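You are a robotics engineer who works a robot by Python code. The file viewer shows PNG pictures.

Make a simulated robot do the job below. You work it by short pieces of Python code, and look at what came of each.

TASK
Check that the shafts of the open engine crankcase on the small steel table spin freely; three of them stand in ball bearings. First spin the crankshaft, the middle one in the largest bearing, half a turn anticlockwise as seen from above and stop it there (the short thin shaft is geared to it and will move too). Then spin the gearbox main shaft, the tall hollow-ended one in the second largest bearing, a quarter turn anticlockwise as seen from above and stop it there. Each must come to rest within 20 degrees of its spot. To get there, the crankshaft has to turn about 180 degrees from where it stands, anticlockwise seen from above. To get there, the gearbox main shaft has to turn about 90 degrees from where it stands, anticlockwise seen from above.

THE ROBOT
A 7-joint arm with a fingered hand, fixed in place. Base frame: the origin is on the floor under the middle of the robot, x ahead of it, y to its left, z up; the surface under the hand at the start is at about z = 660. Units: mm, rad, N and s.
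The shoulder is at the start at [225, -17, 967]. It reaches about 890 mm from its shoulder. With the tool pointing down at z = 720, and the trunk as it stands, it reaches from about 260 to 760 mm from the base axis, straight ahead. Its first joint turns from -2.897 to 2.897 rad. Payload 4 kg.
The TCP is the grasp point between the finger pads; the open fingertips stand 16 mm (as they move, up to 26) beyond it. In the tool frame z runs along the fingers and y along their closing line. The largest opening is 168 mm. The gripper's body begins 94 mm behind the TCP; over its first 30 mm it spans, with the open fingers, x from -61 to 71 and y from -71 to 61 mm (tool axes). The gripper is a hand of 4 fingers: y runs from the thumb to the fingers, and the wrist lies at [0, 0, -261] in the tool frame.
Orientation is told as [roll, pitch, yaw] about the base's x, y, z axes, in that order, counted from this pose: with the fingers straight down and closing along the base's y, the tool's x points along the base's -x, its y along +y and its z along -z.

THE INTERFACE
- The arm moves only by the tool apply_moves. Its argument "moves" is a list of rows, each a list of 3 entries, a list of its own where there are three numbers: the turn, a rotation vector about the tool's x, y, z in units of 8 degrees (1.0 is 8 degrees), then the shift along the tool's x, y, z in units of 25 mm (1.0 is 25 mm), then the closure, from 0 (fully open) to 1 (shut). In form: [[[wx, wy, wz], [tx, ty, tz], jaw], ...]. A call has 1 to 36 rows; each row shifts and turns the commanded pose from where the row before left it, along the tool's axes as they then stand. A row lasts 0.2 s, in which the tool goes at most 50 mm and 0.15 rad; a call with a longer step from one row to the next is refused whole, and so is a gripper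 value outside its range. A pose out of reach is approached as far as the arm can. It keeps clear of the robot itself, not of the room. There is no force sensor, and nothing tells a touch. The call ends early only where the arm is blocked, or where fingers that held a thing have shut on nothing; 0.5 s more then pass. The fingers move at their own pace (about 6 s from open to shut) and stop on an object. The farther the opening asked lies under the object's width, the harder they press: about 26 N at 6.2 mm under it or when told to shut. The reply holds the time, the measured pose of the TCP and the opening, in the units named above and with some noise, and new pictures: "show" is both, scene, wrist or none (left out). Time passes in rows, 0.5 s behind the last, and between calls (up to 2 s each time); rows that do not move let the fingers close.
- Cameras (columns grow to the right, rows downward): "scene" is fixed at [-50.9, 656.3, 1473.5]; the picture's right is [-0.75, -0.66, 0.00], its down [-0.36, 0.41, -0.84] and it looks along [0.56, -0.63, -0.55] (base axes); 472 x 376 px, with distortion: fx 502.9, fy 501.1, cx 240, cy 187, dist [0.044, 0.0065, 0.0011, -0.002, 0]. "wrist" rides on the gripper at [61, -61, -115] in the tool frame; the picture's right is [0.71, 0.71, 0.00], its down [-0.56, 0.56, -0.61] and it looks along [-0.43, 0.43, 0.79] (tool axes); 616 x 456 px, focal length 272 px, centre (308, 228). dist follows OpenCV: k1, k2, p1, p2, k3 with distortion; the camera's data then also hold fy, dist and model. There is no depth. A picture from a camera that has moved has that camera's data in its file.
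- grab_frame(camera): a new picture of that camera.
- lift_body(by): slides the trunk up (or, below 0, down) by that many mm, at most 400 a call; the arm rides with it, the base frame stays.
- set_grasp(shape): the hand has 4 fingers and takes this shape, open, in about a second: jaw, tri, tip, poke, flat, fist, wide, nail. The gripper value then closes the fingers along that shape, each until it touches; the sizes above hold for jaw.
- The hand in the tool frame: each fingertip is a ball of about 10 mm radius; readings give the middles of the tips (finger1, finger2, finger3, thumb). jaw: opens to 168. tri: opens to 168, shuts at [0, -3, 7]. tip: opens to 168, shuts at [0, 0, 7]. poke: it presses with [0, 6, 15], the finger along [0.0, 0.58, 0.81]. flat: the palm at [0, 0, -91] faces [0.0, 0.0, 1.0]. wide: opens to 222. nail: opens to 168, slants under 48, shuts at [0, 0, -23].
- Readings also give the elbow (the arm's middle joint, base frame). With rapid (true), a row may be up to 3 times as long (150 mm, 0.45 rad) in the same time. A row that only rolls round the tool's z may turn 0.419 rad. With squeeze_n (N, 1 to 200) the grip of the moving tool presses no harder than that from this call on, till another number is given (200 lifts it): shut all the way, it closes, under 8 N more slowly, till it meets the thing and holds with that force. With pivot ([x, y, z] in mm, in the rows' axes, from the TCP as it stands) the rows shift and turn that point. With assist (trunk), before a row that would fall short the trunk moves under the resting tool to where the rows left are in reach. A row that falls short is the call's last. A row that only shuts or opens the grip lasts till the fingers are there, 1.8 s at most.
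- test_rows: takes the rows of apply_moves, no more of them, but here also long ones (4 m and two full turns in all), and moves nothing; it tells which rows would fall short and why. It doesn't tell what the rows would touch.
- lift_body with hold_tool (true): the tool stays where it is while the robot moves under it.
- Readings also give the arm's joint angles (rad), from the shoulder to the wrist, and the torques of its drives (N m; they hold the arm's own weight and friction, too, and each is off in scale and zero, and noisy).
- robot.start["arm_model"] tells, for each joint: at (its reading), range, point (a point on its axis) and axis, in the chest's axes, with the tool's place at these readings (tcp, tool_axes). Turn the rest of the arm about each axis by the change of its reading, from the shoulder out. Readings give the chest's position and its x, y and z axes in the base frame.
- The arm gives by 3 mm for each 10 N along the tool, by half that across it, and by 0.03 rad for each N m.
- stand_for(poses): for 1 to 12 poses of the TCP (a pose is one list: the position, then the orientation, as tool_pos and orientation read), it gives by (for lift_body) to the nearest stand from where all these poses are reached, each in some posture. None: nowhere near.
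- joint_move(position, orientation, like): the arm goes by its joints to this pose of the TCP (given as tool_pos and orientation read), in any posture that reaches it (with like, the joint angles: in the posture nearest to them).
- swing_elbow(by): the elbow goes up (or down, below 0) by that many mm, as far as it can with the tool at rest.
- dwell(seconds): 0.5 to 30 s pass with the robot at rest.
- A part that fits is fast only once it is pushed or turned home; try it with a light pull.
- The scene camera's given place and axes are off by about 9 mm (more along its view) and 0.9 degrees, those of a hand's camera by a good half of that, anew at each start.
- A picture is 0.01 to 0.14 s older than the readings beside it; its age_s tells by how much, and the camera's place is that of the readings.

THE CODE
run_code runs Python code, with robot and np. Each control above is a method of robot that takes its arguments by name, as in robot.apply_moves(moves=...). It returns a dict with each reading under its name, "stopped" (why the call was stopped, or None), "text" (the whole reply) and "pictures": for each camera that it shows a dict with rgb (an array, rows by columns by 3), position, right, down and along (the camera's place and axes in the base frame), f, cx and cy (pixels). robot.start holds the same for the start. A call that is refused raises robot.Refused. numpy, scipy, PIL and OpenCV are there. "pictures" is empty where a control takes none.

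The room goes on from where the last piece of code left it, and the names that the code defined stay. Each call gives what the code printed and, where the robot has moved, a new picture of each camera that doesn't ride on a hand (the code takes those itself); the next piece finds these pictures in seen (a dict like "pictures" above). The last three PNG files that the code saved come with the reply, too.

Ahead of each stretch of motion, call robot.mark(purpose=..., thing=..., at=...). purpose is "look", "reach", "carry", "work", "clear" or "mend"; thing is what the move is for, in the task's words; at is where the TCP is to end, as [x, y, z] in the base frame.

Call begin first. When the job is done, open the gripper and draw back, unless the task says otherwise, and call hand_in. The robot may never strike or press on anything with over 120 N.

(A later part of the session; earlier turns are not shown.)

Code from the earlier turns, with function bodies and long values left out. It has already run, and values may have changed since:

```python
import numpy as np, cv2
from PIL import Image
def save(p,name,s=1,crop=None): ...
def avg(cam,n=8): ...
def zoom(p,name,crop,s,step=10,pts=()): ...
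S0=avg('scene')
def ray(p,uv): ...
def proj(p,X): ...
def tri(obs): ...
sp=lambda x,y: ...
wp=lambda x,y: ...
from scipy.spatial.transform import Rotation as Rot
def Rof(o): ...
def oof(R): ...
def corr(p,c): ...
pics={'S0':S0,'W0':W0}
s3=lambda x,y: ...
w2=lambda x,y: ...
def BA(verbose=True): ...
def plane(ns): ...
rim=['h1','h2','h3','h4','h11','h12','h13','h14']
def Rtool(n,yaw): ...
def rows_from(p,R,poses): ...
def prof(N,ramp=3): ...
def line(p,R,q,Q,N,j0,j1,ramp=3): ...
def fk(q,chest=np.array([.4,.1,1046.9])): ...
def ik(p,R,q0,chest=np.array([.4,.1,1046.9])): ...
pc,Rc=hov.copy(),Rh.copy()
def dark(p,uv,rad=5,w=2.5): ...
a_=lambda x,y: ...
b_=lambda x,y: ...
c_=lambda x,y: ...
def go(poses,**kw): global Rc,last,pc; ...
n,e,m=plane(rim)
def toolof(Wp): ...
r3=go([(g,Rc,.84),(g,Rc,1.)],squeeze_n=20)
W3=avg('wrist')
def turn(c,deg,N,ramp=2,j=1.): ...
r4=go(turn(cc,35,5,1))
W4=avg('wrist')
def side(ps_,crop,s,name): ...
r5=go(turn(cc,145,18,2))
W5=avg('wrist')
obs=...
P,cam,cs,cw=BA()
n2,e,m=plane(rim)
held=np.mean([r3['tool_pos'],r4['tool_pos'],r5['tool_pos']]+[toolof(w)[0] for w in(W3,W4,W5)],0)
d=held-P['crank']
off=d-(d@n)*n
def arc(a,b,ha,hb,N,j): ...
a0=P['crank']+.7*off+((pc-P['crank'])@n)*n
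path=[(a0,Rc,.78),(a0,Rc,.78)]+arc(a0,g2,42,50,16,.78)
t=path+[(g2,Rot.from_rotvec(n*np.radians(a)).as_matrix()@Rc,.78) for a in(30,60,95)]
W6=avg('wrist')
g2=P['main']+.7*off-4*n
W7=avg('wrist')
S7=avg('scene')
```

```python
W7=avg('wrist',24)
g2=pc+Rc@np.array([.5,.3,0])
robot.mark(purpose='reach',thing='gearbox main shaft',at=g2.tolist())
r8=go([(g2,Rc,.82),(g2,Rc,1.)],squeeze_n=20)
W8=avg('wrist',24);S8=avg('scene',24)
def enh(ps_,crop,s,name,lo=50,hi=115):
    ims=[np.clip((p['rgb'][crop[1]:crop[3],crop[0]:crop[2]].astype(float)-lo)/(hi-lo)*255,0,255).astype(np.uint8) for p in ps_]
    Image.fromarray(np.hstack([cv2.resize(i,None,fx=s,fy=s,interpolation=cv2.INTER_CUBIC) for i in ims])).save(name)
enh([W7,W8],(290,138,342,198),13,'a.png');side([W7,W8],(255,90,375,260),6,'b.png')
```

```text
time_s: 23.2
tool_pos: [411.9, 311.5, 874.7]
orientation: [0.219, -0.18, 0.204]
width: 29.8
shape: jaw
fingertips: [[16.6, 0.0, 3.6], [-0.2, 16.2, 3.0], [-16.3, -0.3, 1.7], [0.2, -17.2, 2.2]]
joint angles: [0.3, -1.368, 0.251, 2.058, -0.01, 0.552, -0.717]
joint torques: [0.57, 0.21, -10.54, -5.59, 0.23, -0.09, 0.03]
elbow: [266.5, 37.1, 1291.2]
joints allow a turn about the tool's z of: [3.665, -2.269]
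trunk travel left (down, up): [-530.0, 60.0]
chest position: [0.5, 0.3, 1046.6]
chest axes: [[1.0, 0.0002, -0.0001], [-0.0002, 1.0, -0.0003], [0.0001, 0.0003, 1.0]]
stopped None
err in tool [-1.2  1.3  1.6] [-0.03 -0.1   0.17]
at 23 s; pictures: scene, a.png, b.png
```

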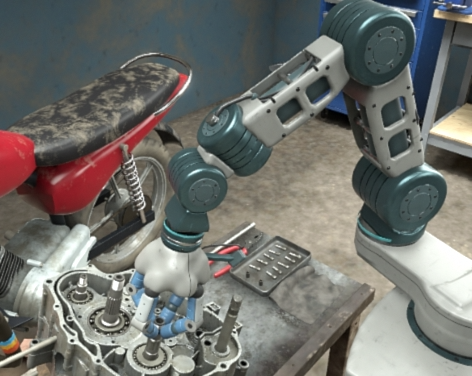

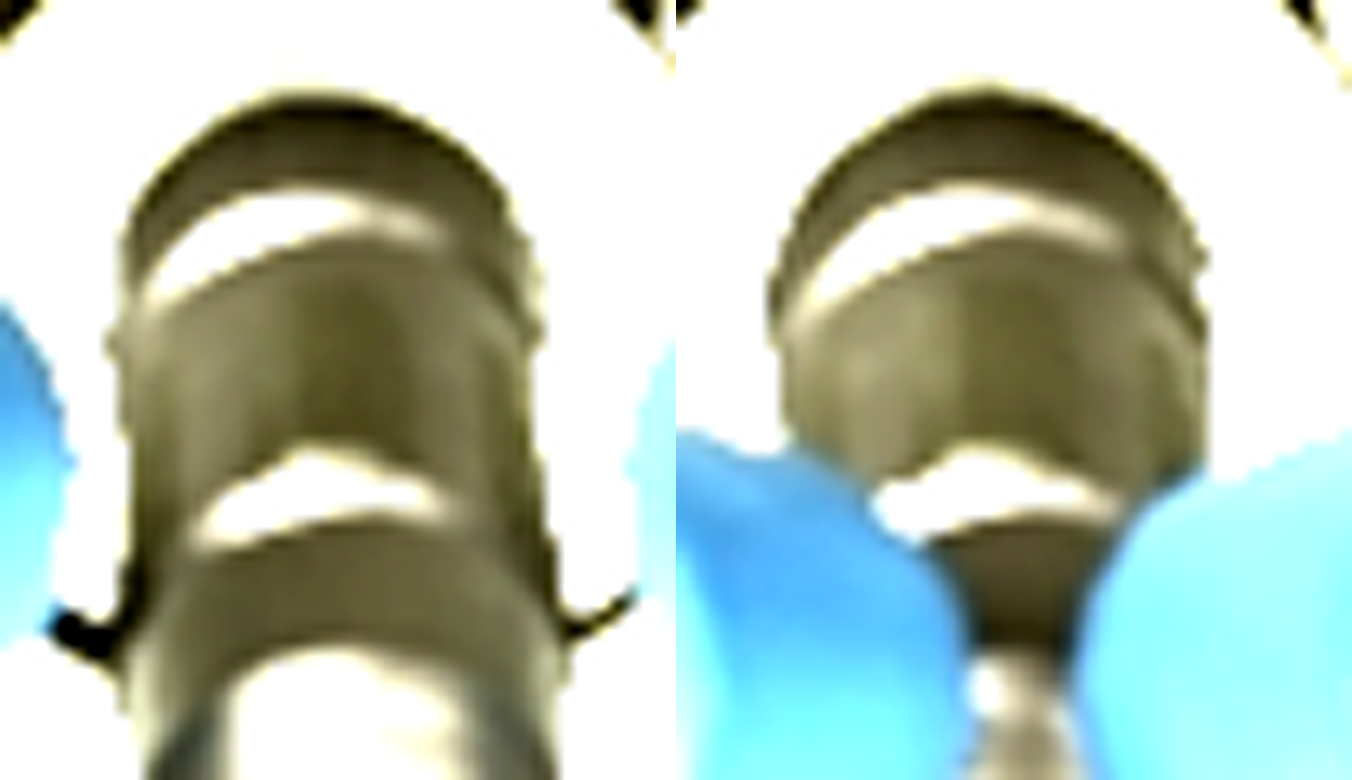

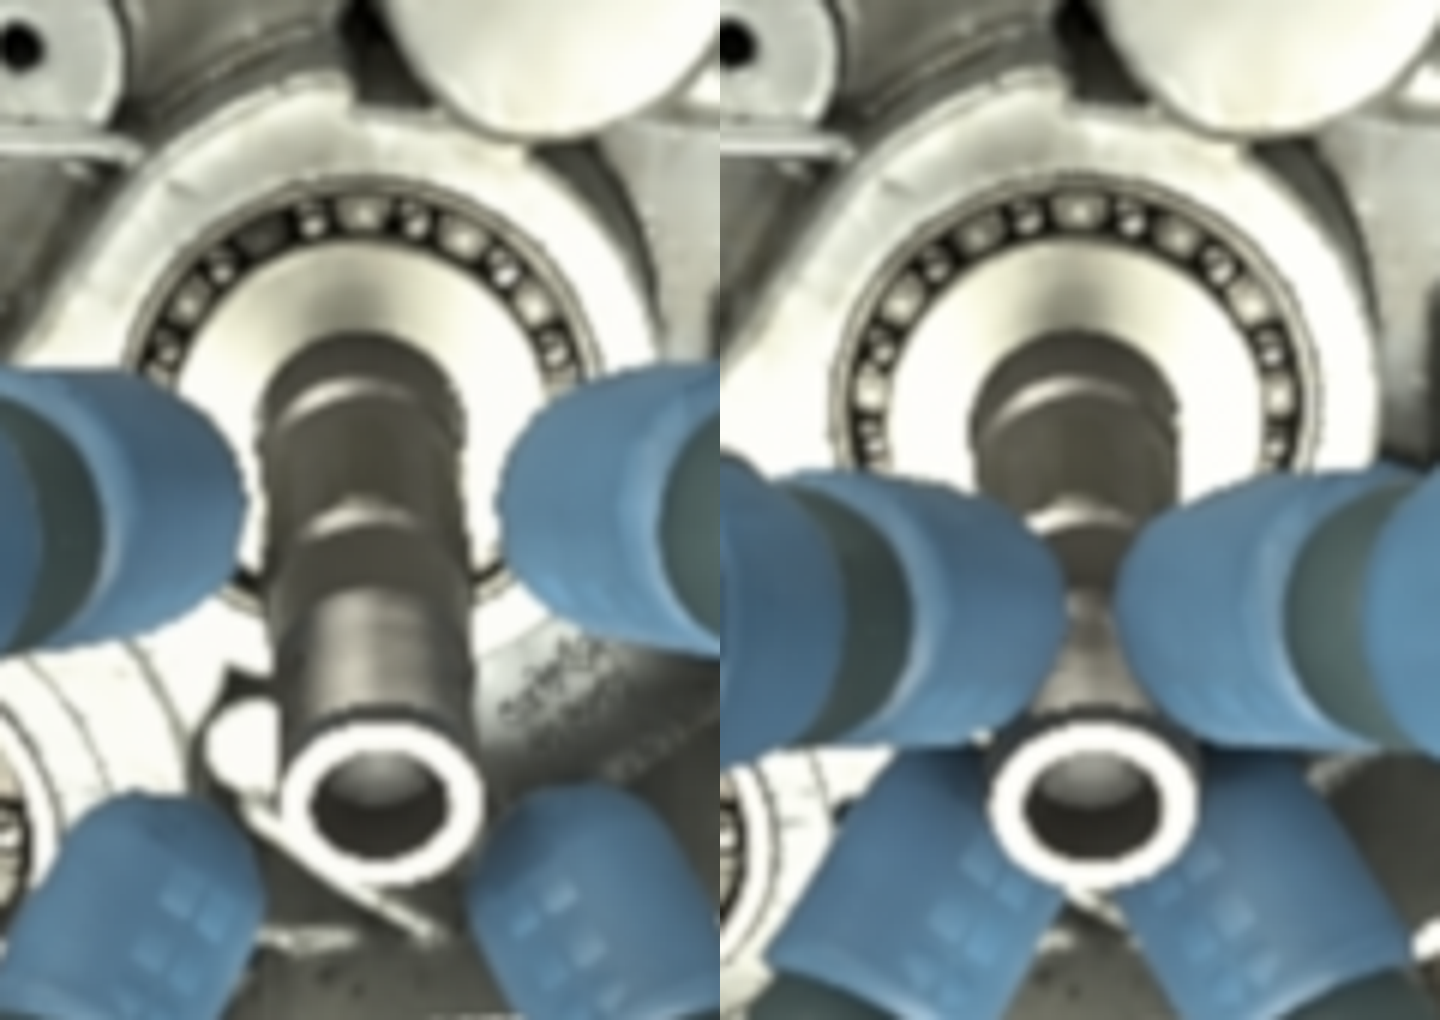

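```python
r8b=robot.dwell(seconds=.5);print(r8b['text'])
W8b=avg('wrist',24);S8b=avg('scene',16)
side([W8,W8b],(165,90,465,370),2,'b.png');side([S8,S8b],(110,280,220,376),6,'c.png');enh([W8,W8b],(290,138,342,198),10,'a.png')
```

```text
time_s: 23.7
tool_pos: [411.9, 311.5, 874.7]
orientation: [0.219, -0.18, 0.204]
width: 29.8
shape: jaw
fingertips: [[16.6, 0.0, 3.6], [-0.2, 16.2, 3.0], [-16.3, -0.3, 1.7], [0.2, -17.2, 2.2]]
joint angles: [0.3, -1.368, 0.251, 2.058, -0.01, 0.552, -0.717]
joint torques: [0.65, 0.04, -10.83, -5.53, 0.33, -0.09, 0.03]
elbow: [266.5, 37.1, 1291.2]
trunk travel left (down, up): [-530.0, 60.0]
chest position: [0.5, 0.3, 1046.6]
chest axes: [[1.0, 0.0001, -0.0001], [-0.0001, 1.0, -0.0003], [0.0001, 0.0003, 1.0]]
at 24 s; pictures: scene, b.png, c.png, a.png
```

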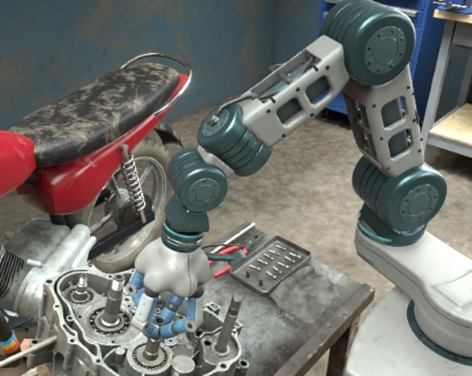

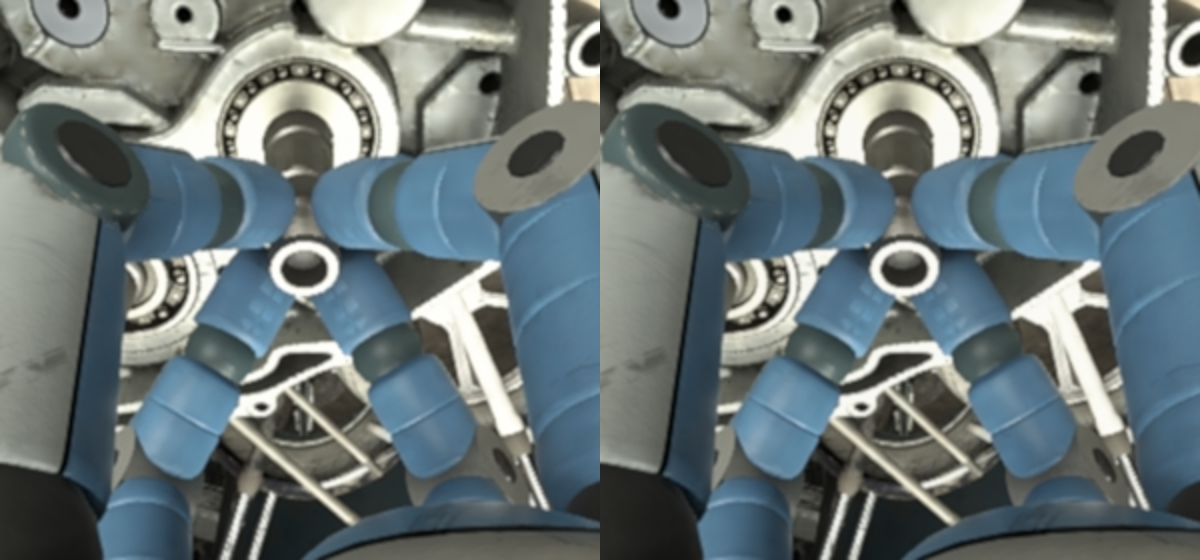

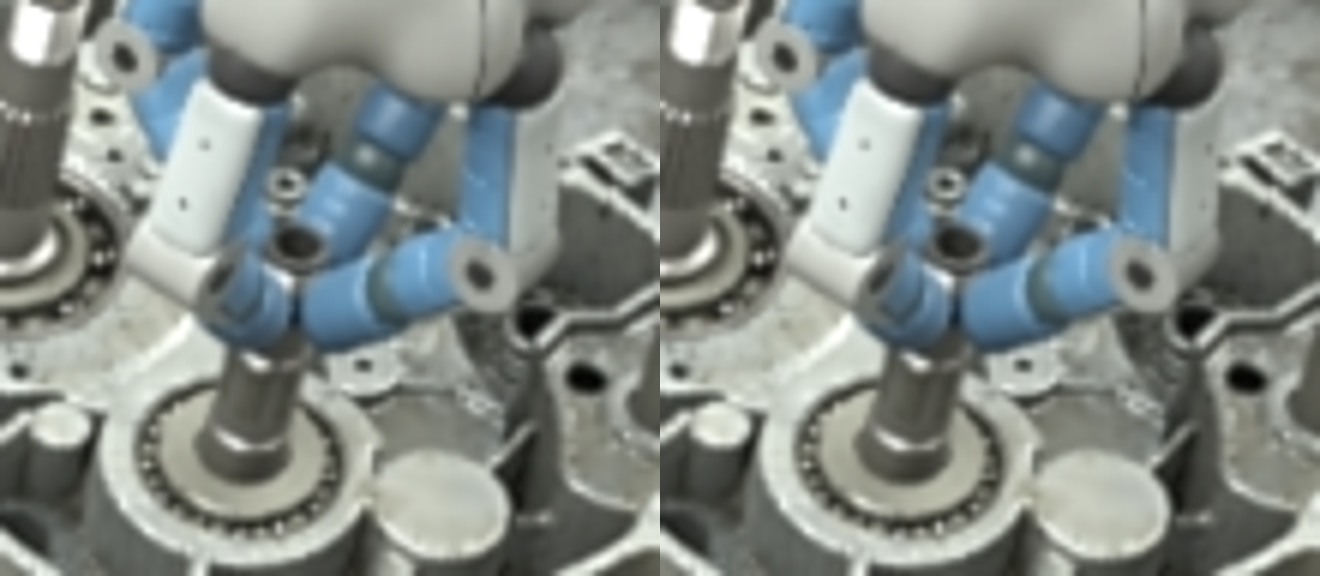

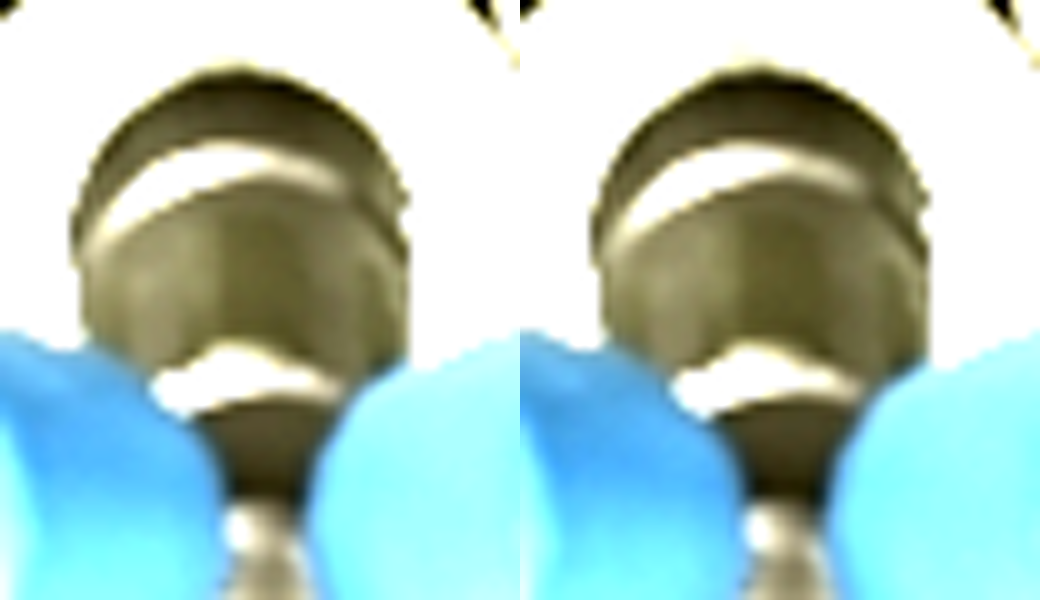

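```python
robot.mark(purpose='work',thing='gearbox main shaft',at=pc.tolist())
cm=pc.copy()
r9=go(turn(cm,25,4,1))
W9=avg('wrist',24);S9=avg('scene',16)
side([W8,W9],(165,90,465,370),2,'b.png');side([S8,S9],(110,230,260,376),4,'c.png');enh([W8,W9],(290,138,342,198),11,'a.png')
```

```text
time_s: 25.0
tool_pos: [411.5, 311.6, 874.7]
orientation: [0.12, -0.255, 0.648]
width: 29.8
shape: jaw
fingertips: [[15.3, 0.2, 2.9], [-0.2, 16.2, 3.0], [-16.3, -0.1, 3.4], [0.2, -17.2, 2.2]]
joint angles: [0.302, -1.379, 0.251, 2.058, -0.003, 0.55, -1.155]
joint torques: [0.89, 0.12, -10.3, -5.29, -0.15, 0.34, -0.08]
elbow: [267.1, 40.6, 1291.0]
joints allow a turn about the tool's z of: [4.189, -1.745]
trunk travel left (down, up): [-530.0, 60.0]
chest position: [0.6, 0.4, 1046.6]
chest axes: [[1.0, -0.0001, -0.0002], [0.0001, 1.0, -0.0004], [0.0002, 0.0004, 1.0]]
stopped None
err in tool [-1.4  1.   1.6] [ 0.09 -0.07 -0.02]
at 25 s; pictures: scene, b.png, c.png, a.png
```

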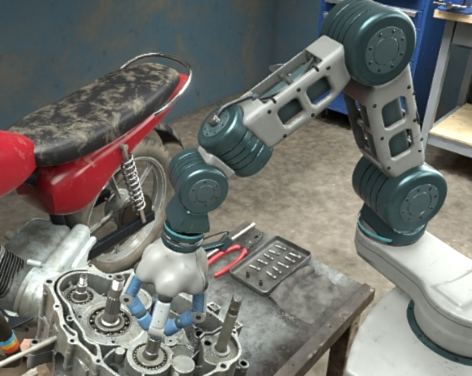

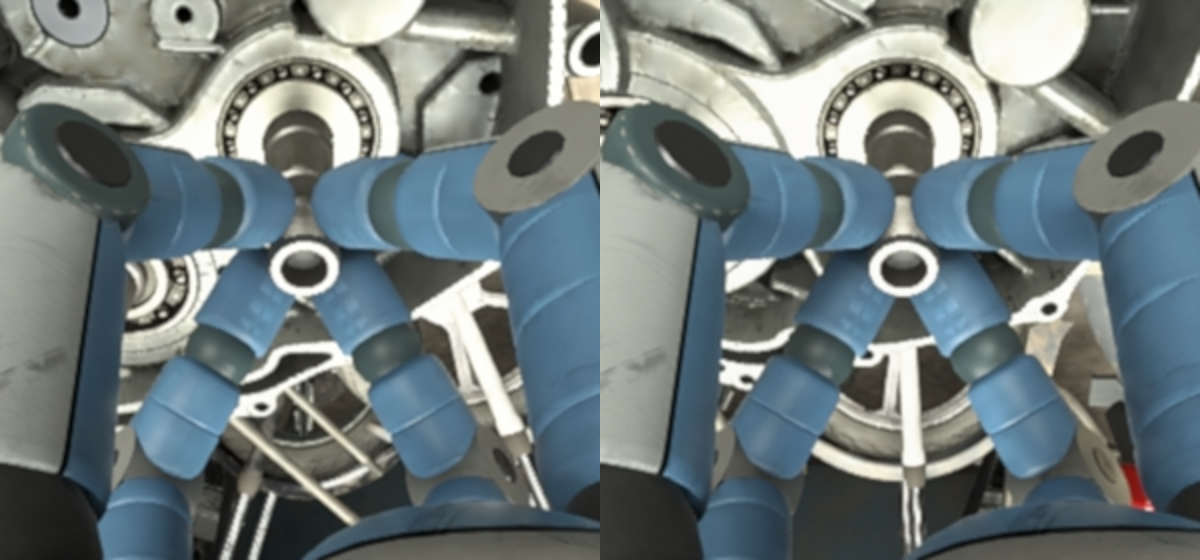

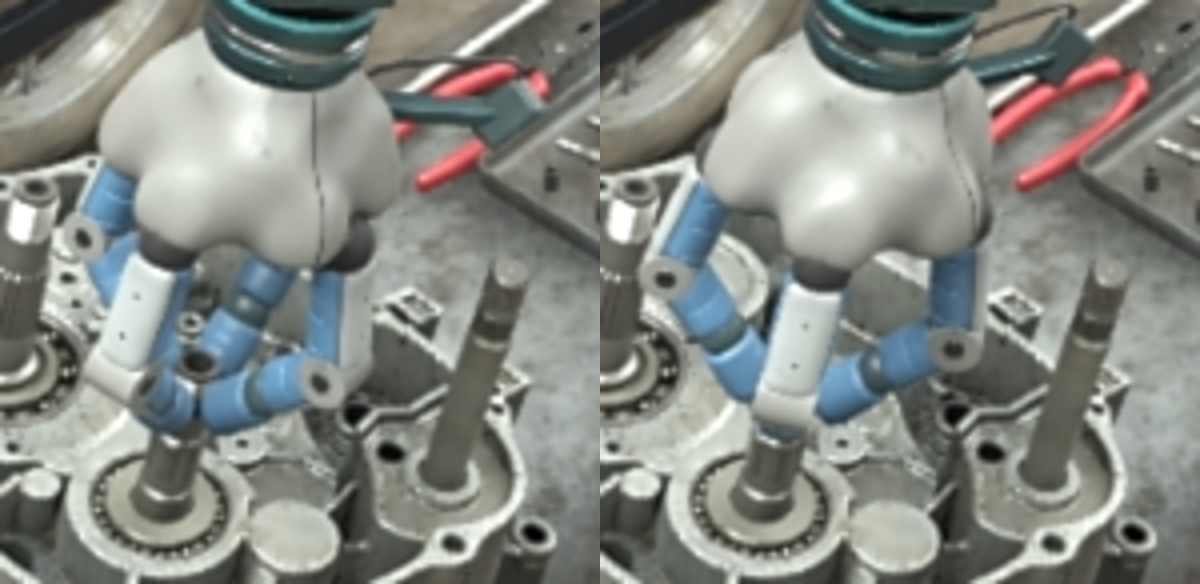

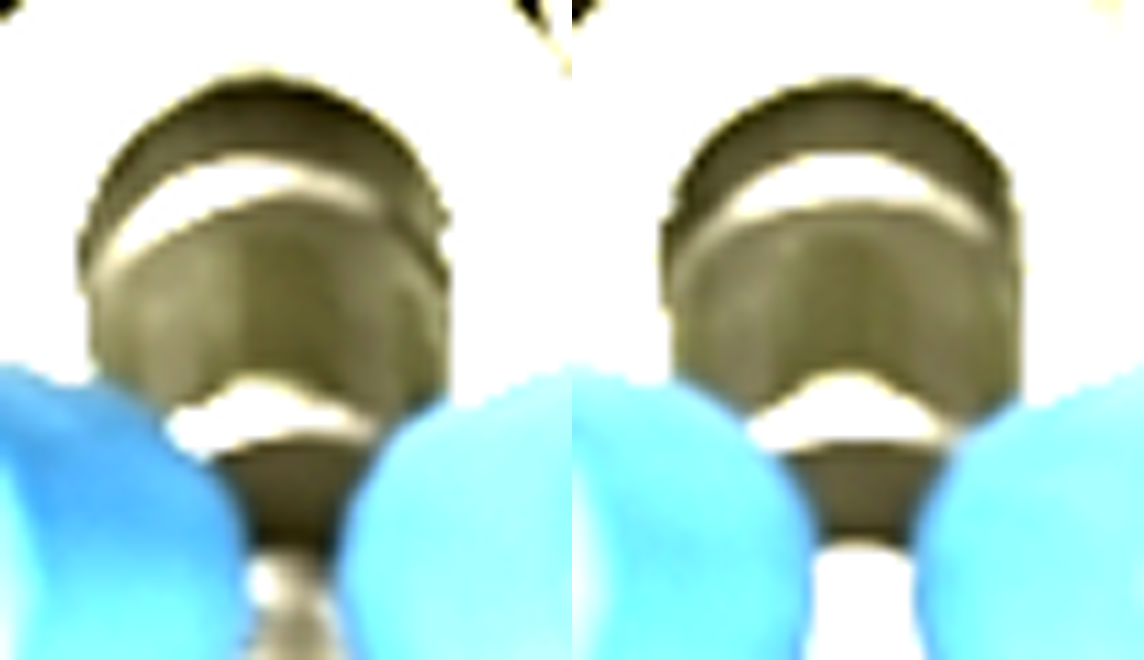

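```python
robot.mark(purpose='work',thing='gearbox main shaft',at=pc.tolist())
r10=go(turn(cm,65,9,2))
W10=avg('wrist',24);S10=avg('scene',16)
print('turned',np.degrees(Rot.from_matrix(Rof(r10['orientation'])@Rof(r8['orientation']).T).as_rotvec()@n))
side([W8,W10],(165,90,465,370),2,'b.png');side([S8,S10],(90,260,210,376),6,'c.png');enh([W8,W10],(290,138,342,198),11,'a.png')
```

```text
time_s: 27.1
tool_pos: [411.3, 310.9, 874.0]
orientation: [-0.183, -0.212, 1.817]
width: 29.8
shape: jaw
fingertips: [[16.3, 0.4, 3.4], [-0.2, 16.2, 3.0], [-16.5, 0.2, 2.0], [0.2, -17.2, 2.2]]
joint angles: [0.314, -1.388, 0.26, 2.046, -0.01, 0.557, -2.288]
joint torques: [0.58, 0.09, -12.53, -7.54, 0.26, -0.98, -0.03]
elbow: [268.2, 36.9, 1289.2]
joints allow a turn about the tool's z of: [5.236, -0.698]
trunk travel left (down, up): [-530.0, 60.0]
chest position: [0.5, 0.2, 1046.6]
chest axes: [[1.0, -0.0001, -0.0001], [0.0001, 1.0, -0.0002], [0.0001, 0.0002, 1.0]]
stopped None
err in tool [-0.7 -0.4  2. ] [0.   0.11 0.01]
turned 90.1664230427854
at 27 s; pictures: scene, b.png, c.png, a.png
```

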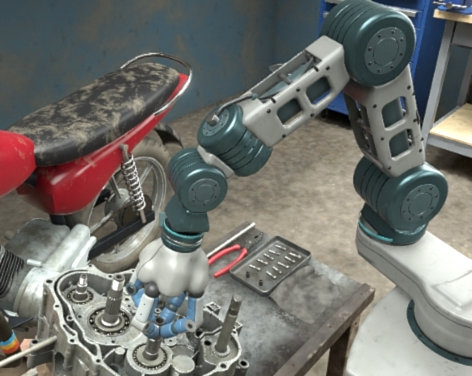

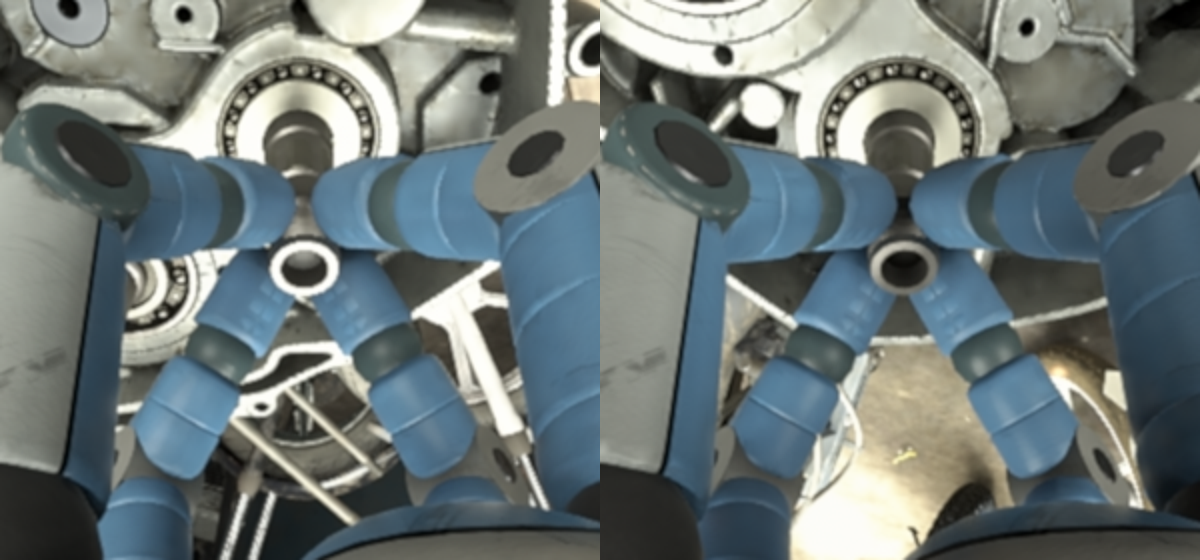

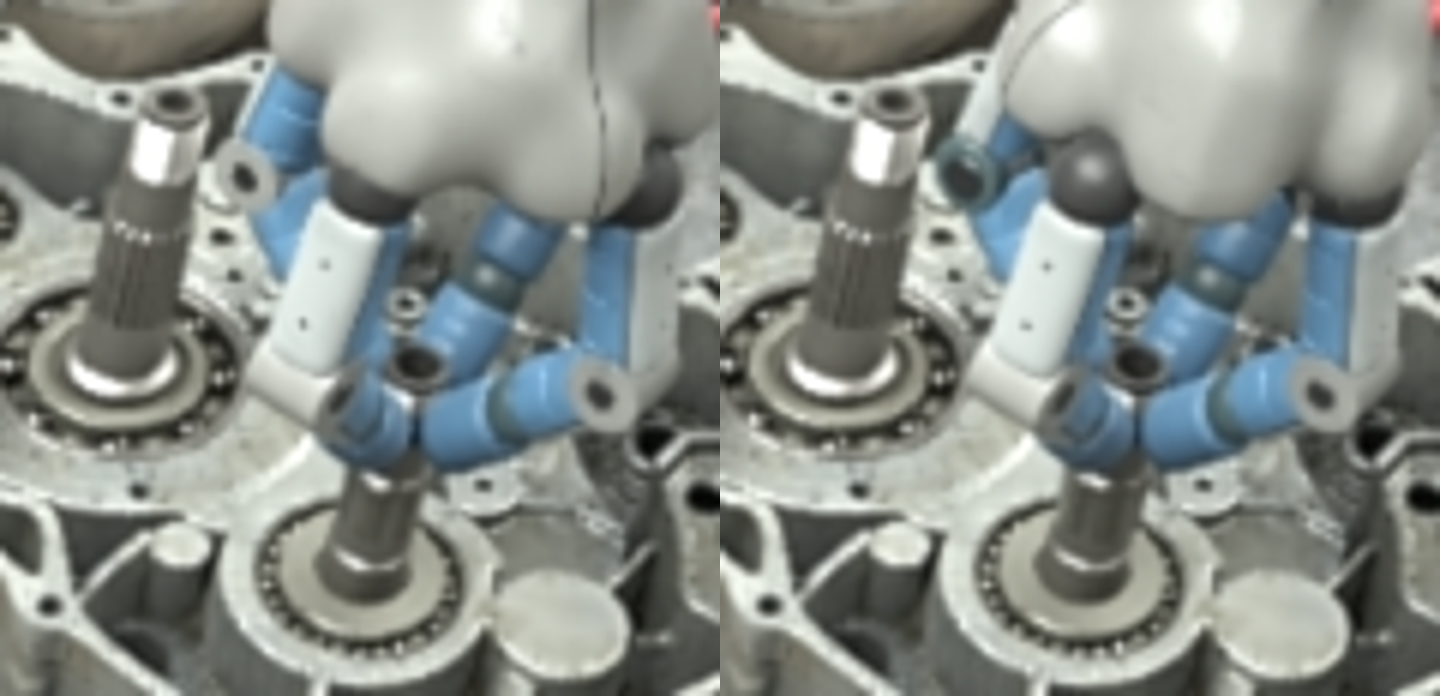

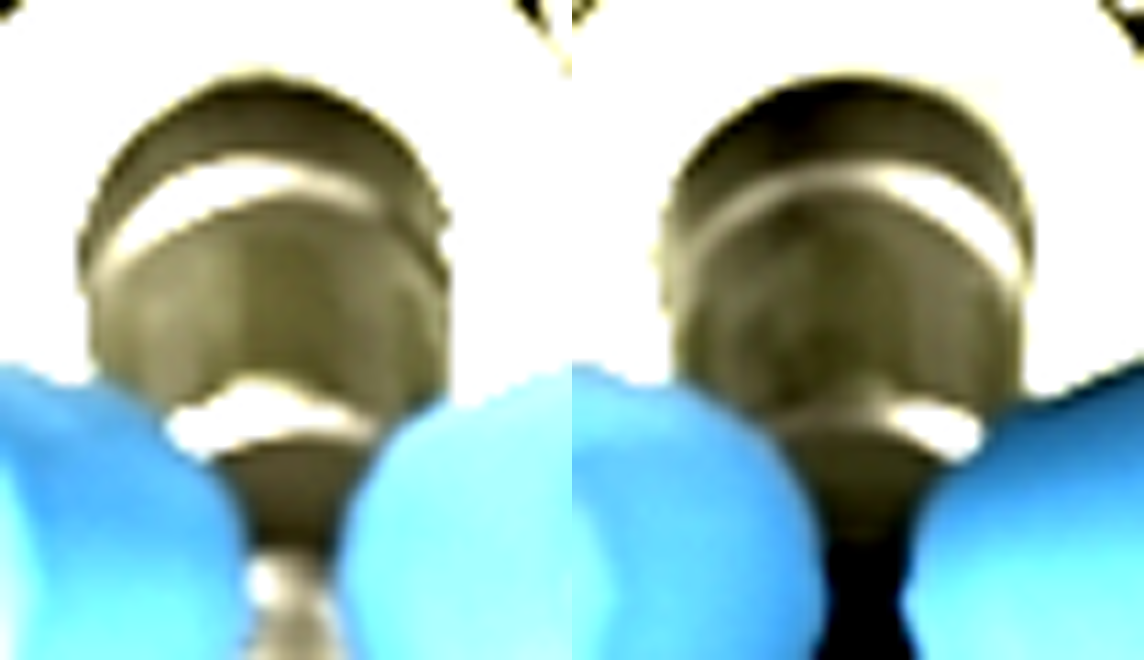

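```python
up=pc+140*n
robot.mark(purpose='clear',thing='gearbox main shaft',at=up.tolist())
r11=go([(pc,Rc,.75)])
W11=avg('wrist',24)
enh([W10,W11],(290,138,342,198),11,'a.png');side([W10,W11],(165,90,465,370),2,'b.png')
pathup=line(pc,Rc,up,Rc,20,.7,0.)
print(robot.test_rows(moves=rows_from(pc,Rc,pathup))['text'])
```

```text
time_s: 28.4
tool_pos: [411.5, 311.2, 876.4]
orientation: [-0.181, -0.214, 1.815]
width: 42.4
shape: jaw
fingertips: [[29.4, 0.4, 6.1], [0.0, 29.1, 6.4], [-29.6, -0.1, 6.1], [-0.8, -29.6, 6.6]]
joint angles: [0.316, -1.388, 0.255, 2.046, -0.01, 0.56, -2.286]
joint torques: [-0.09, -0.13, -10.22, -5.69, 0.02, -0.38, 0.03]
elbow: [267.2, 38.2, 1290.1]
joints allow a turn about the tool's z of: [5.236, -0.698]
trunk travel left (down, up): [-530.0, 60.0]
chest position: [0.4, 0.1, 1046.6]
chest axes: [[1.0, 0.0, 0.0], [0.0, 1.0, -0.0001], [0.0, 0.0001, 1.0]]
stopped None
err in tool [-1.5 -1.  -0.2] [-0.09  0.01  0.14]
every row is in reach
fingertips at the last pose, as now bent (base frame): [[402.0, 250.0, 998.0], [367.0, 271.0, 999.0], [388.0, 305.0, 1010.0], [423.0, 283.0, 1009.0]]
at 28 s; pictures: scene, a.png, b.png
```

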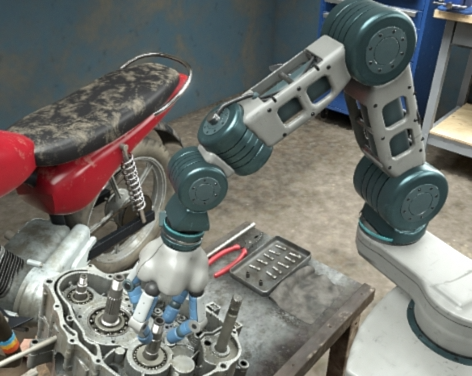

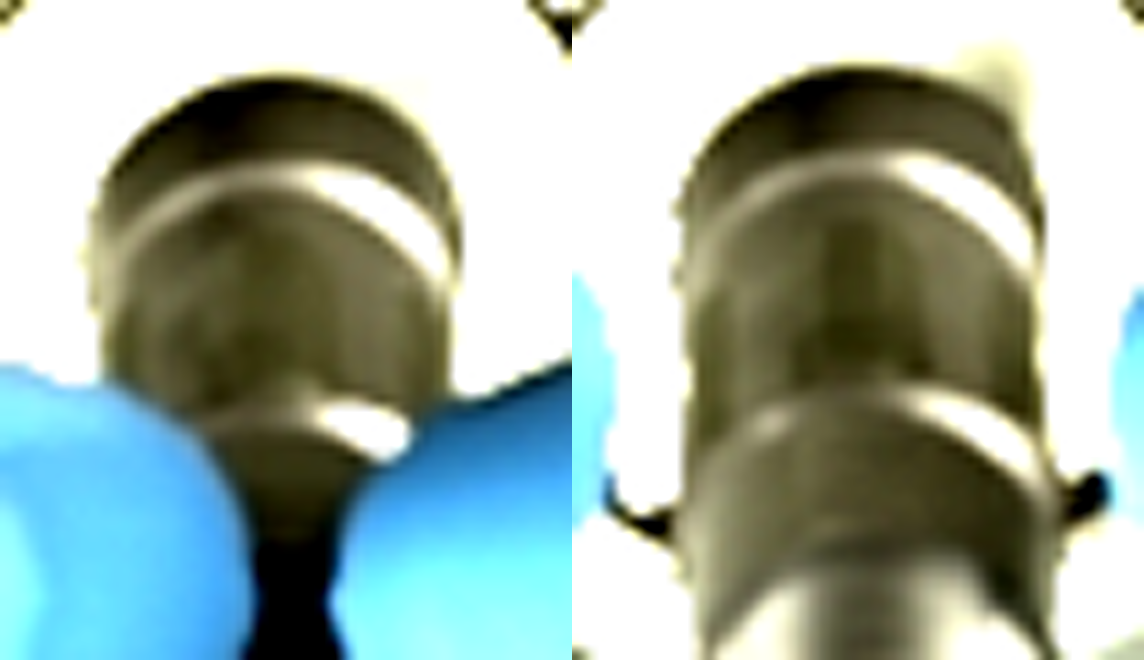

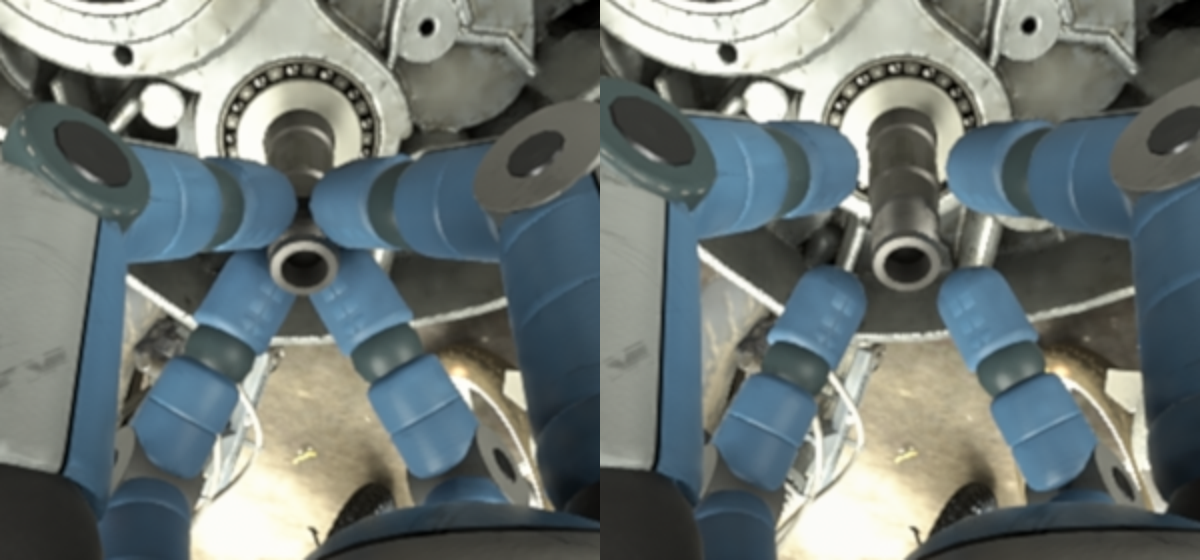

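```python
pathup=[(a,B,max(0.,.75-max(0,i-2)*.75/17)) for i,(a,B,j) in enumerate(pathup)]
robot.mark(purpose='clear',thing='gearbox main shaft',at=up.tolist())
r12=go(pathup)
S12=avg('scene',16);W12=avg('wrist')
side([S0,S12],(30,210,330,376),2,'c.png');enh([S7,S10,S12],(98,272,170,365),6,'a.png',40,170);save(W12,'w.png',2)
G=lambda p:p['rgb'][300:376,40:250].astype(np.float32).mean(2)
print('case shift px',cv2.phaseCorrelate(G(S0),G(S12)))
```

```text
time_s: 32.8
tool_pos: [393.3, 276.3, 1010.1]
orientation: [-0.181, -0.216, 1.815]
width: 167.3
shape: jaw
fingertips: [[93.3, 0.4, 6.0], [-0.5, 94.8, 7.1], [-94.3, 0.3, 6.7], [-0.1, -93.6, 6.8]]
joint angles: [0.328, -1.395, -0.075, 1.943, -0.019, 0.991, -2.281]
joint torques: [0.29, -0.38, -7.64, -6.59, 0.1, -0.38, -0.01]
elbow: [225.7, -37.8, 1310.8]
joints allow a turn about the tool's z of: [5.236, -0.698]
trunk travel left (down, up): [-530.0, 60.0]
chest position: [0.4, 0.1, 1046.6]
chest axes: [[1.0, 0.0, 0.0], [0.0, 1.0, -0.0001], [0.0, 0.0001, 1.0]]
stopped None
err in tool [-1.1 -0.3  0.5] [-0.09 -0.1   0.16]
case shift px ((0.05686907769438676, -0.20292229612405777), 0.9796304209364786)
at 33 s; pictures: scene, c.png, a.png, w.png
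```

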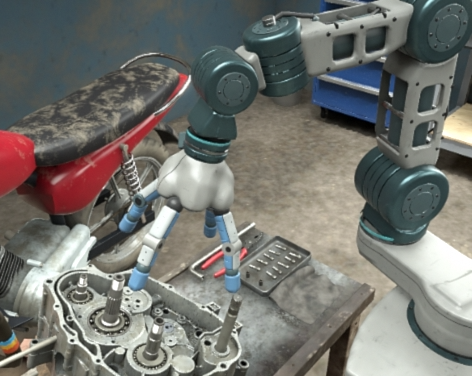

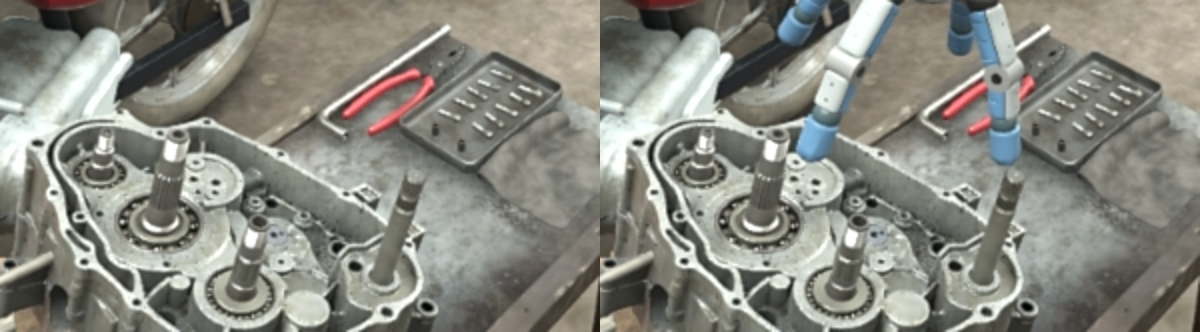

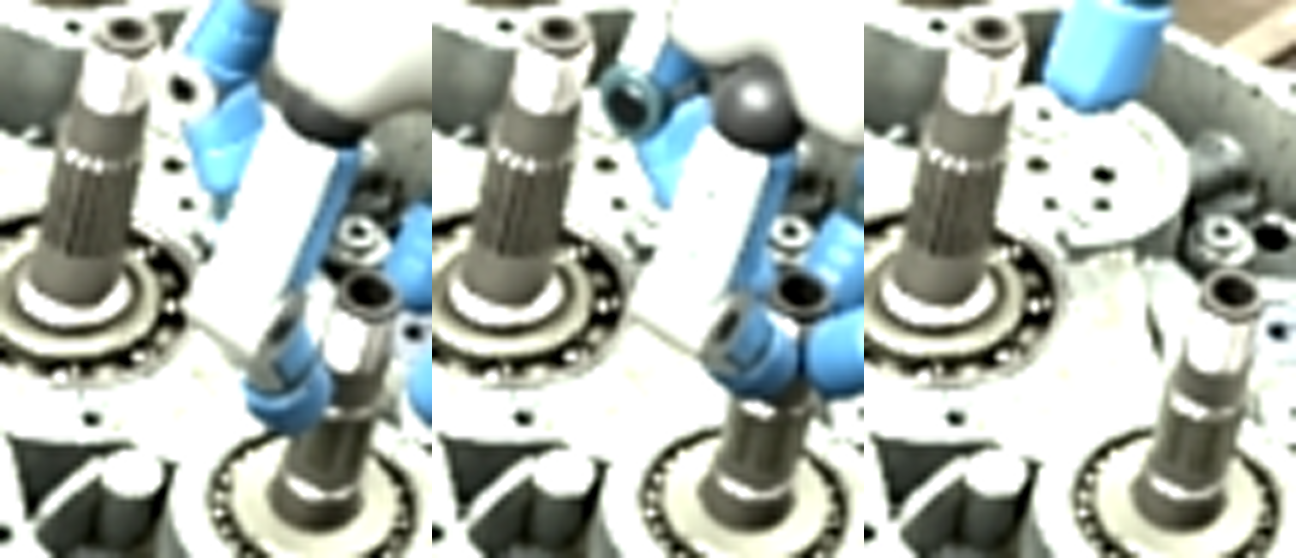

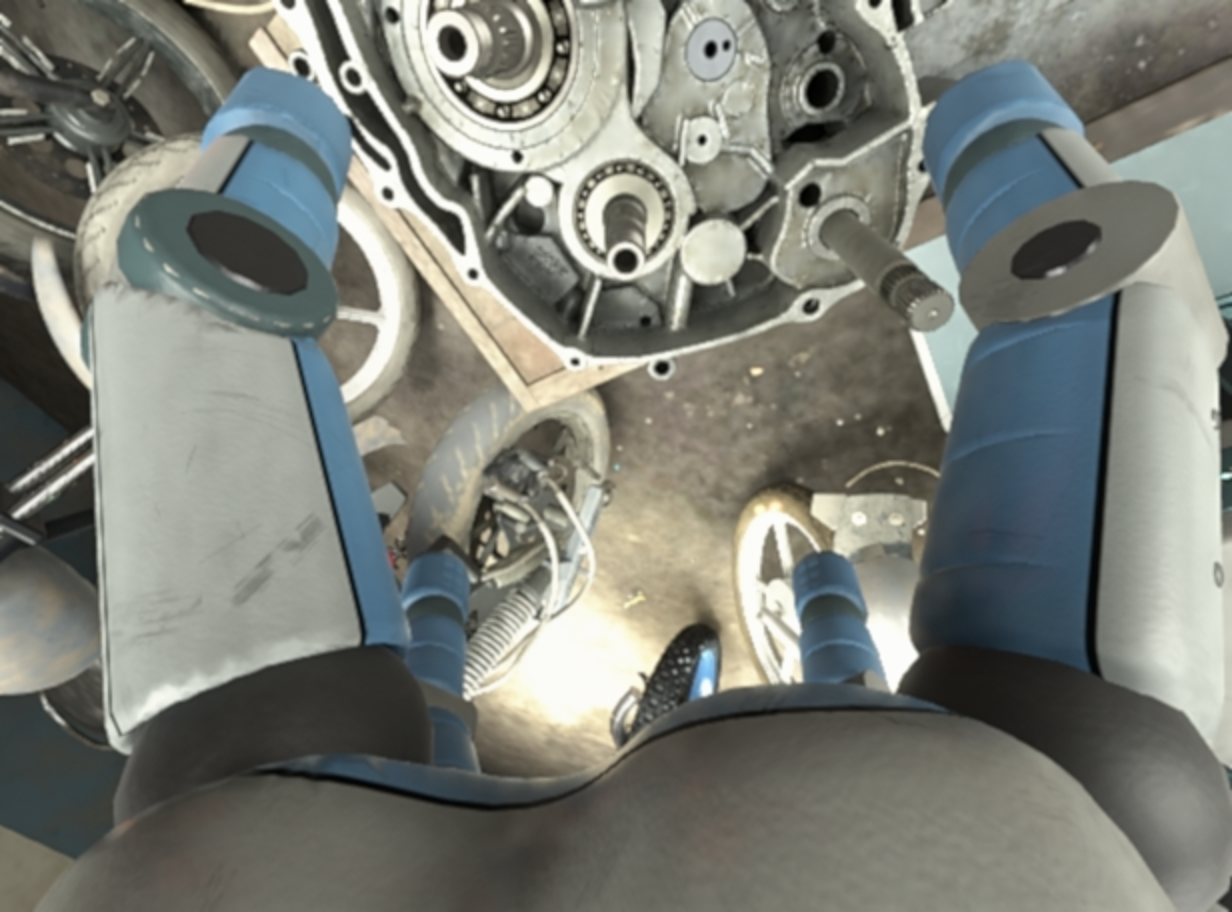

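Request:
hand_in()

```text
Handed in.
```

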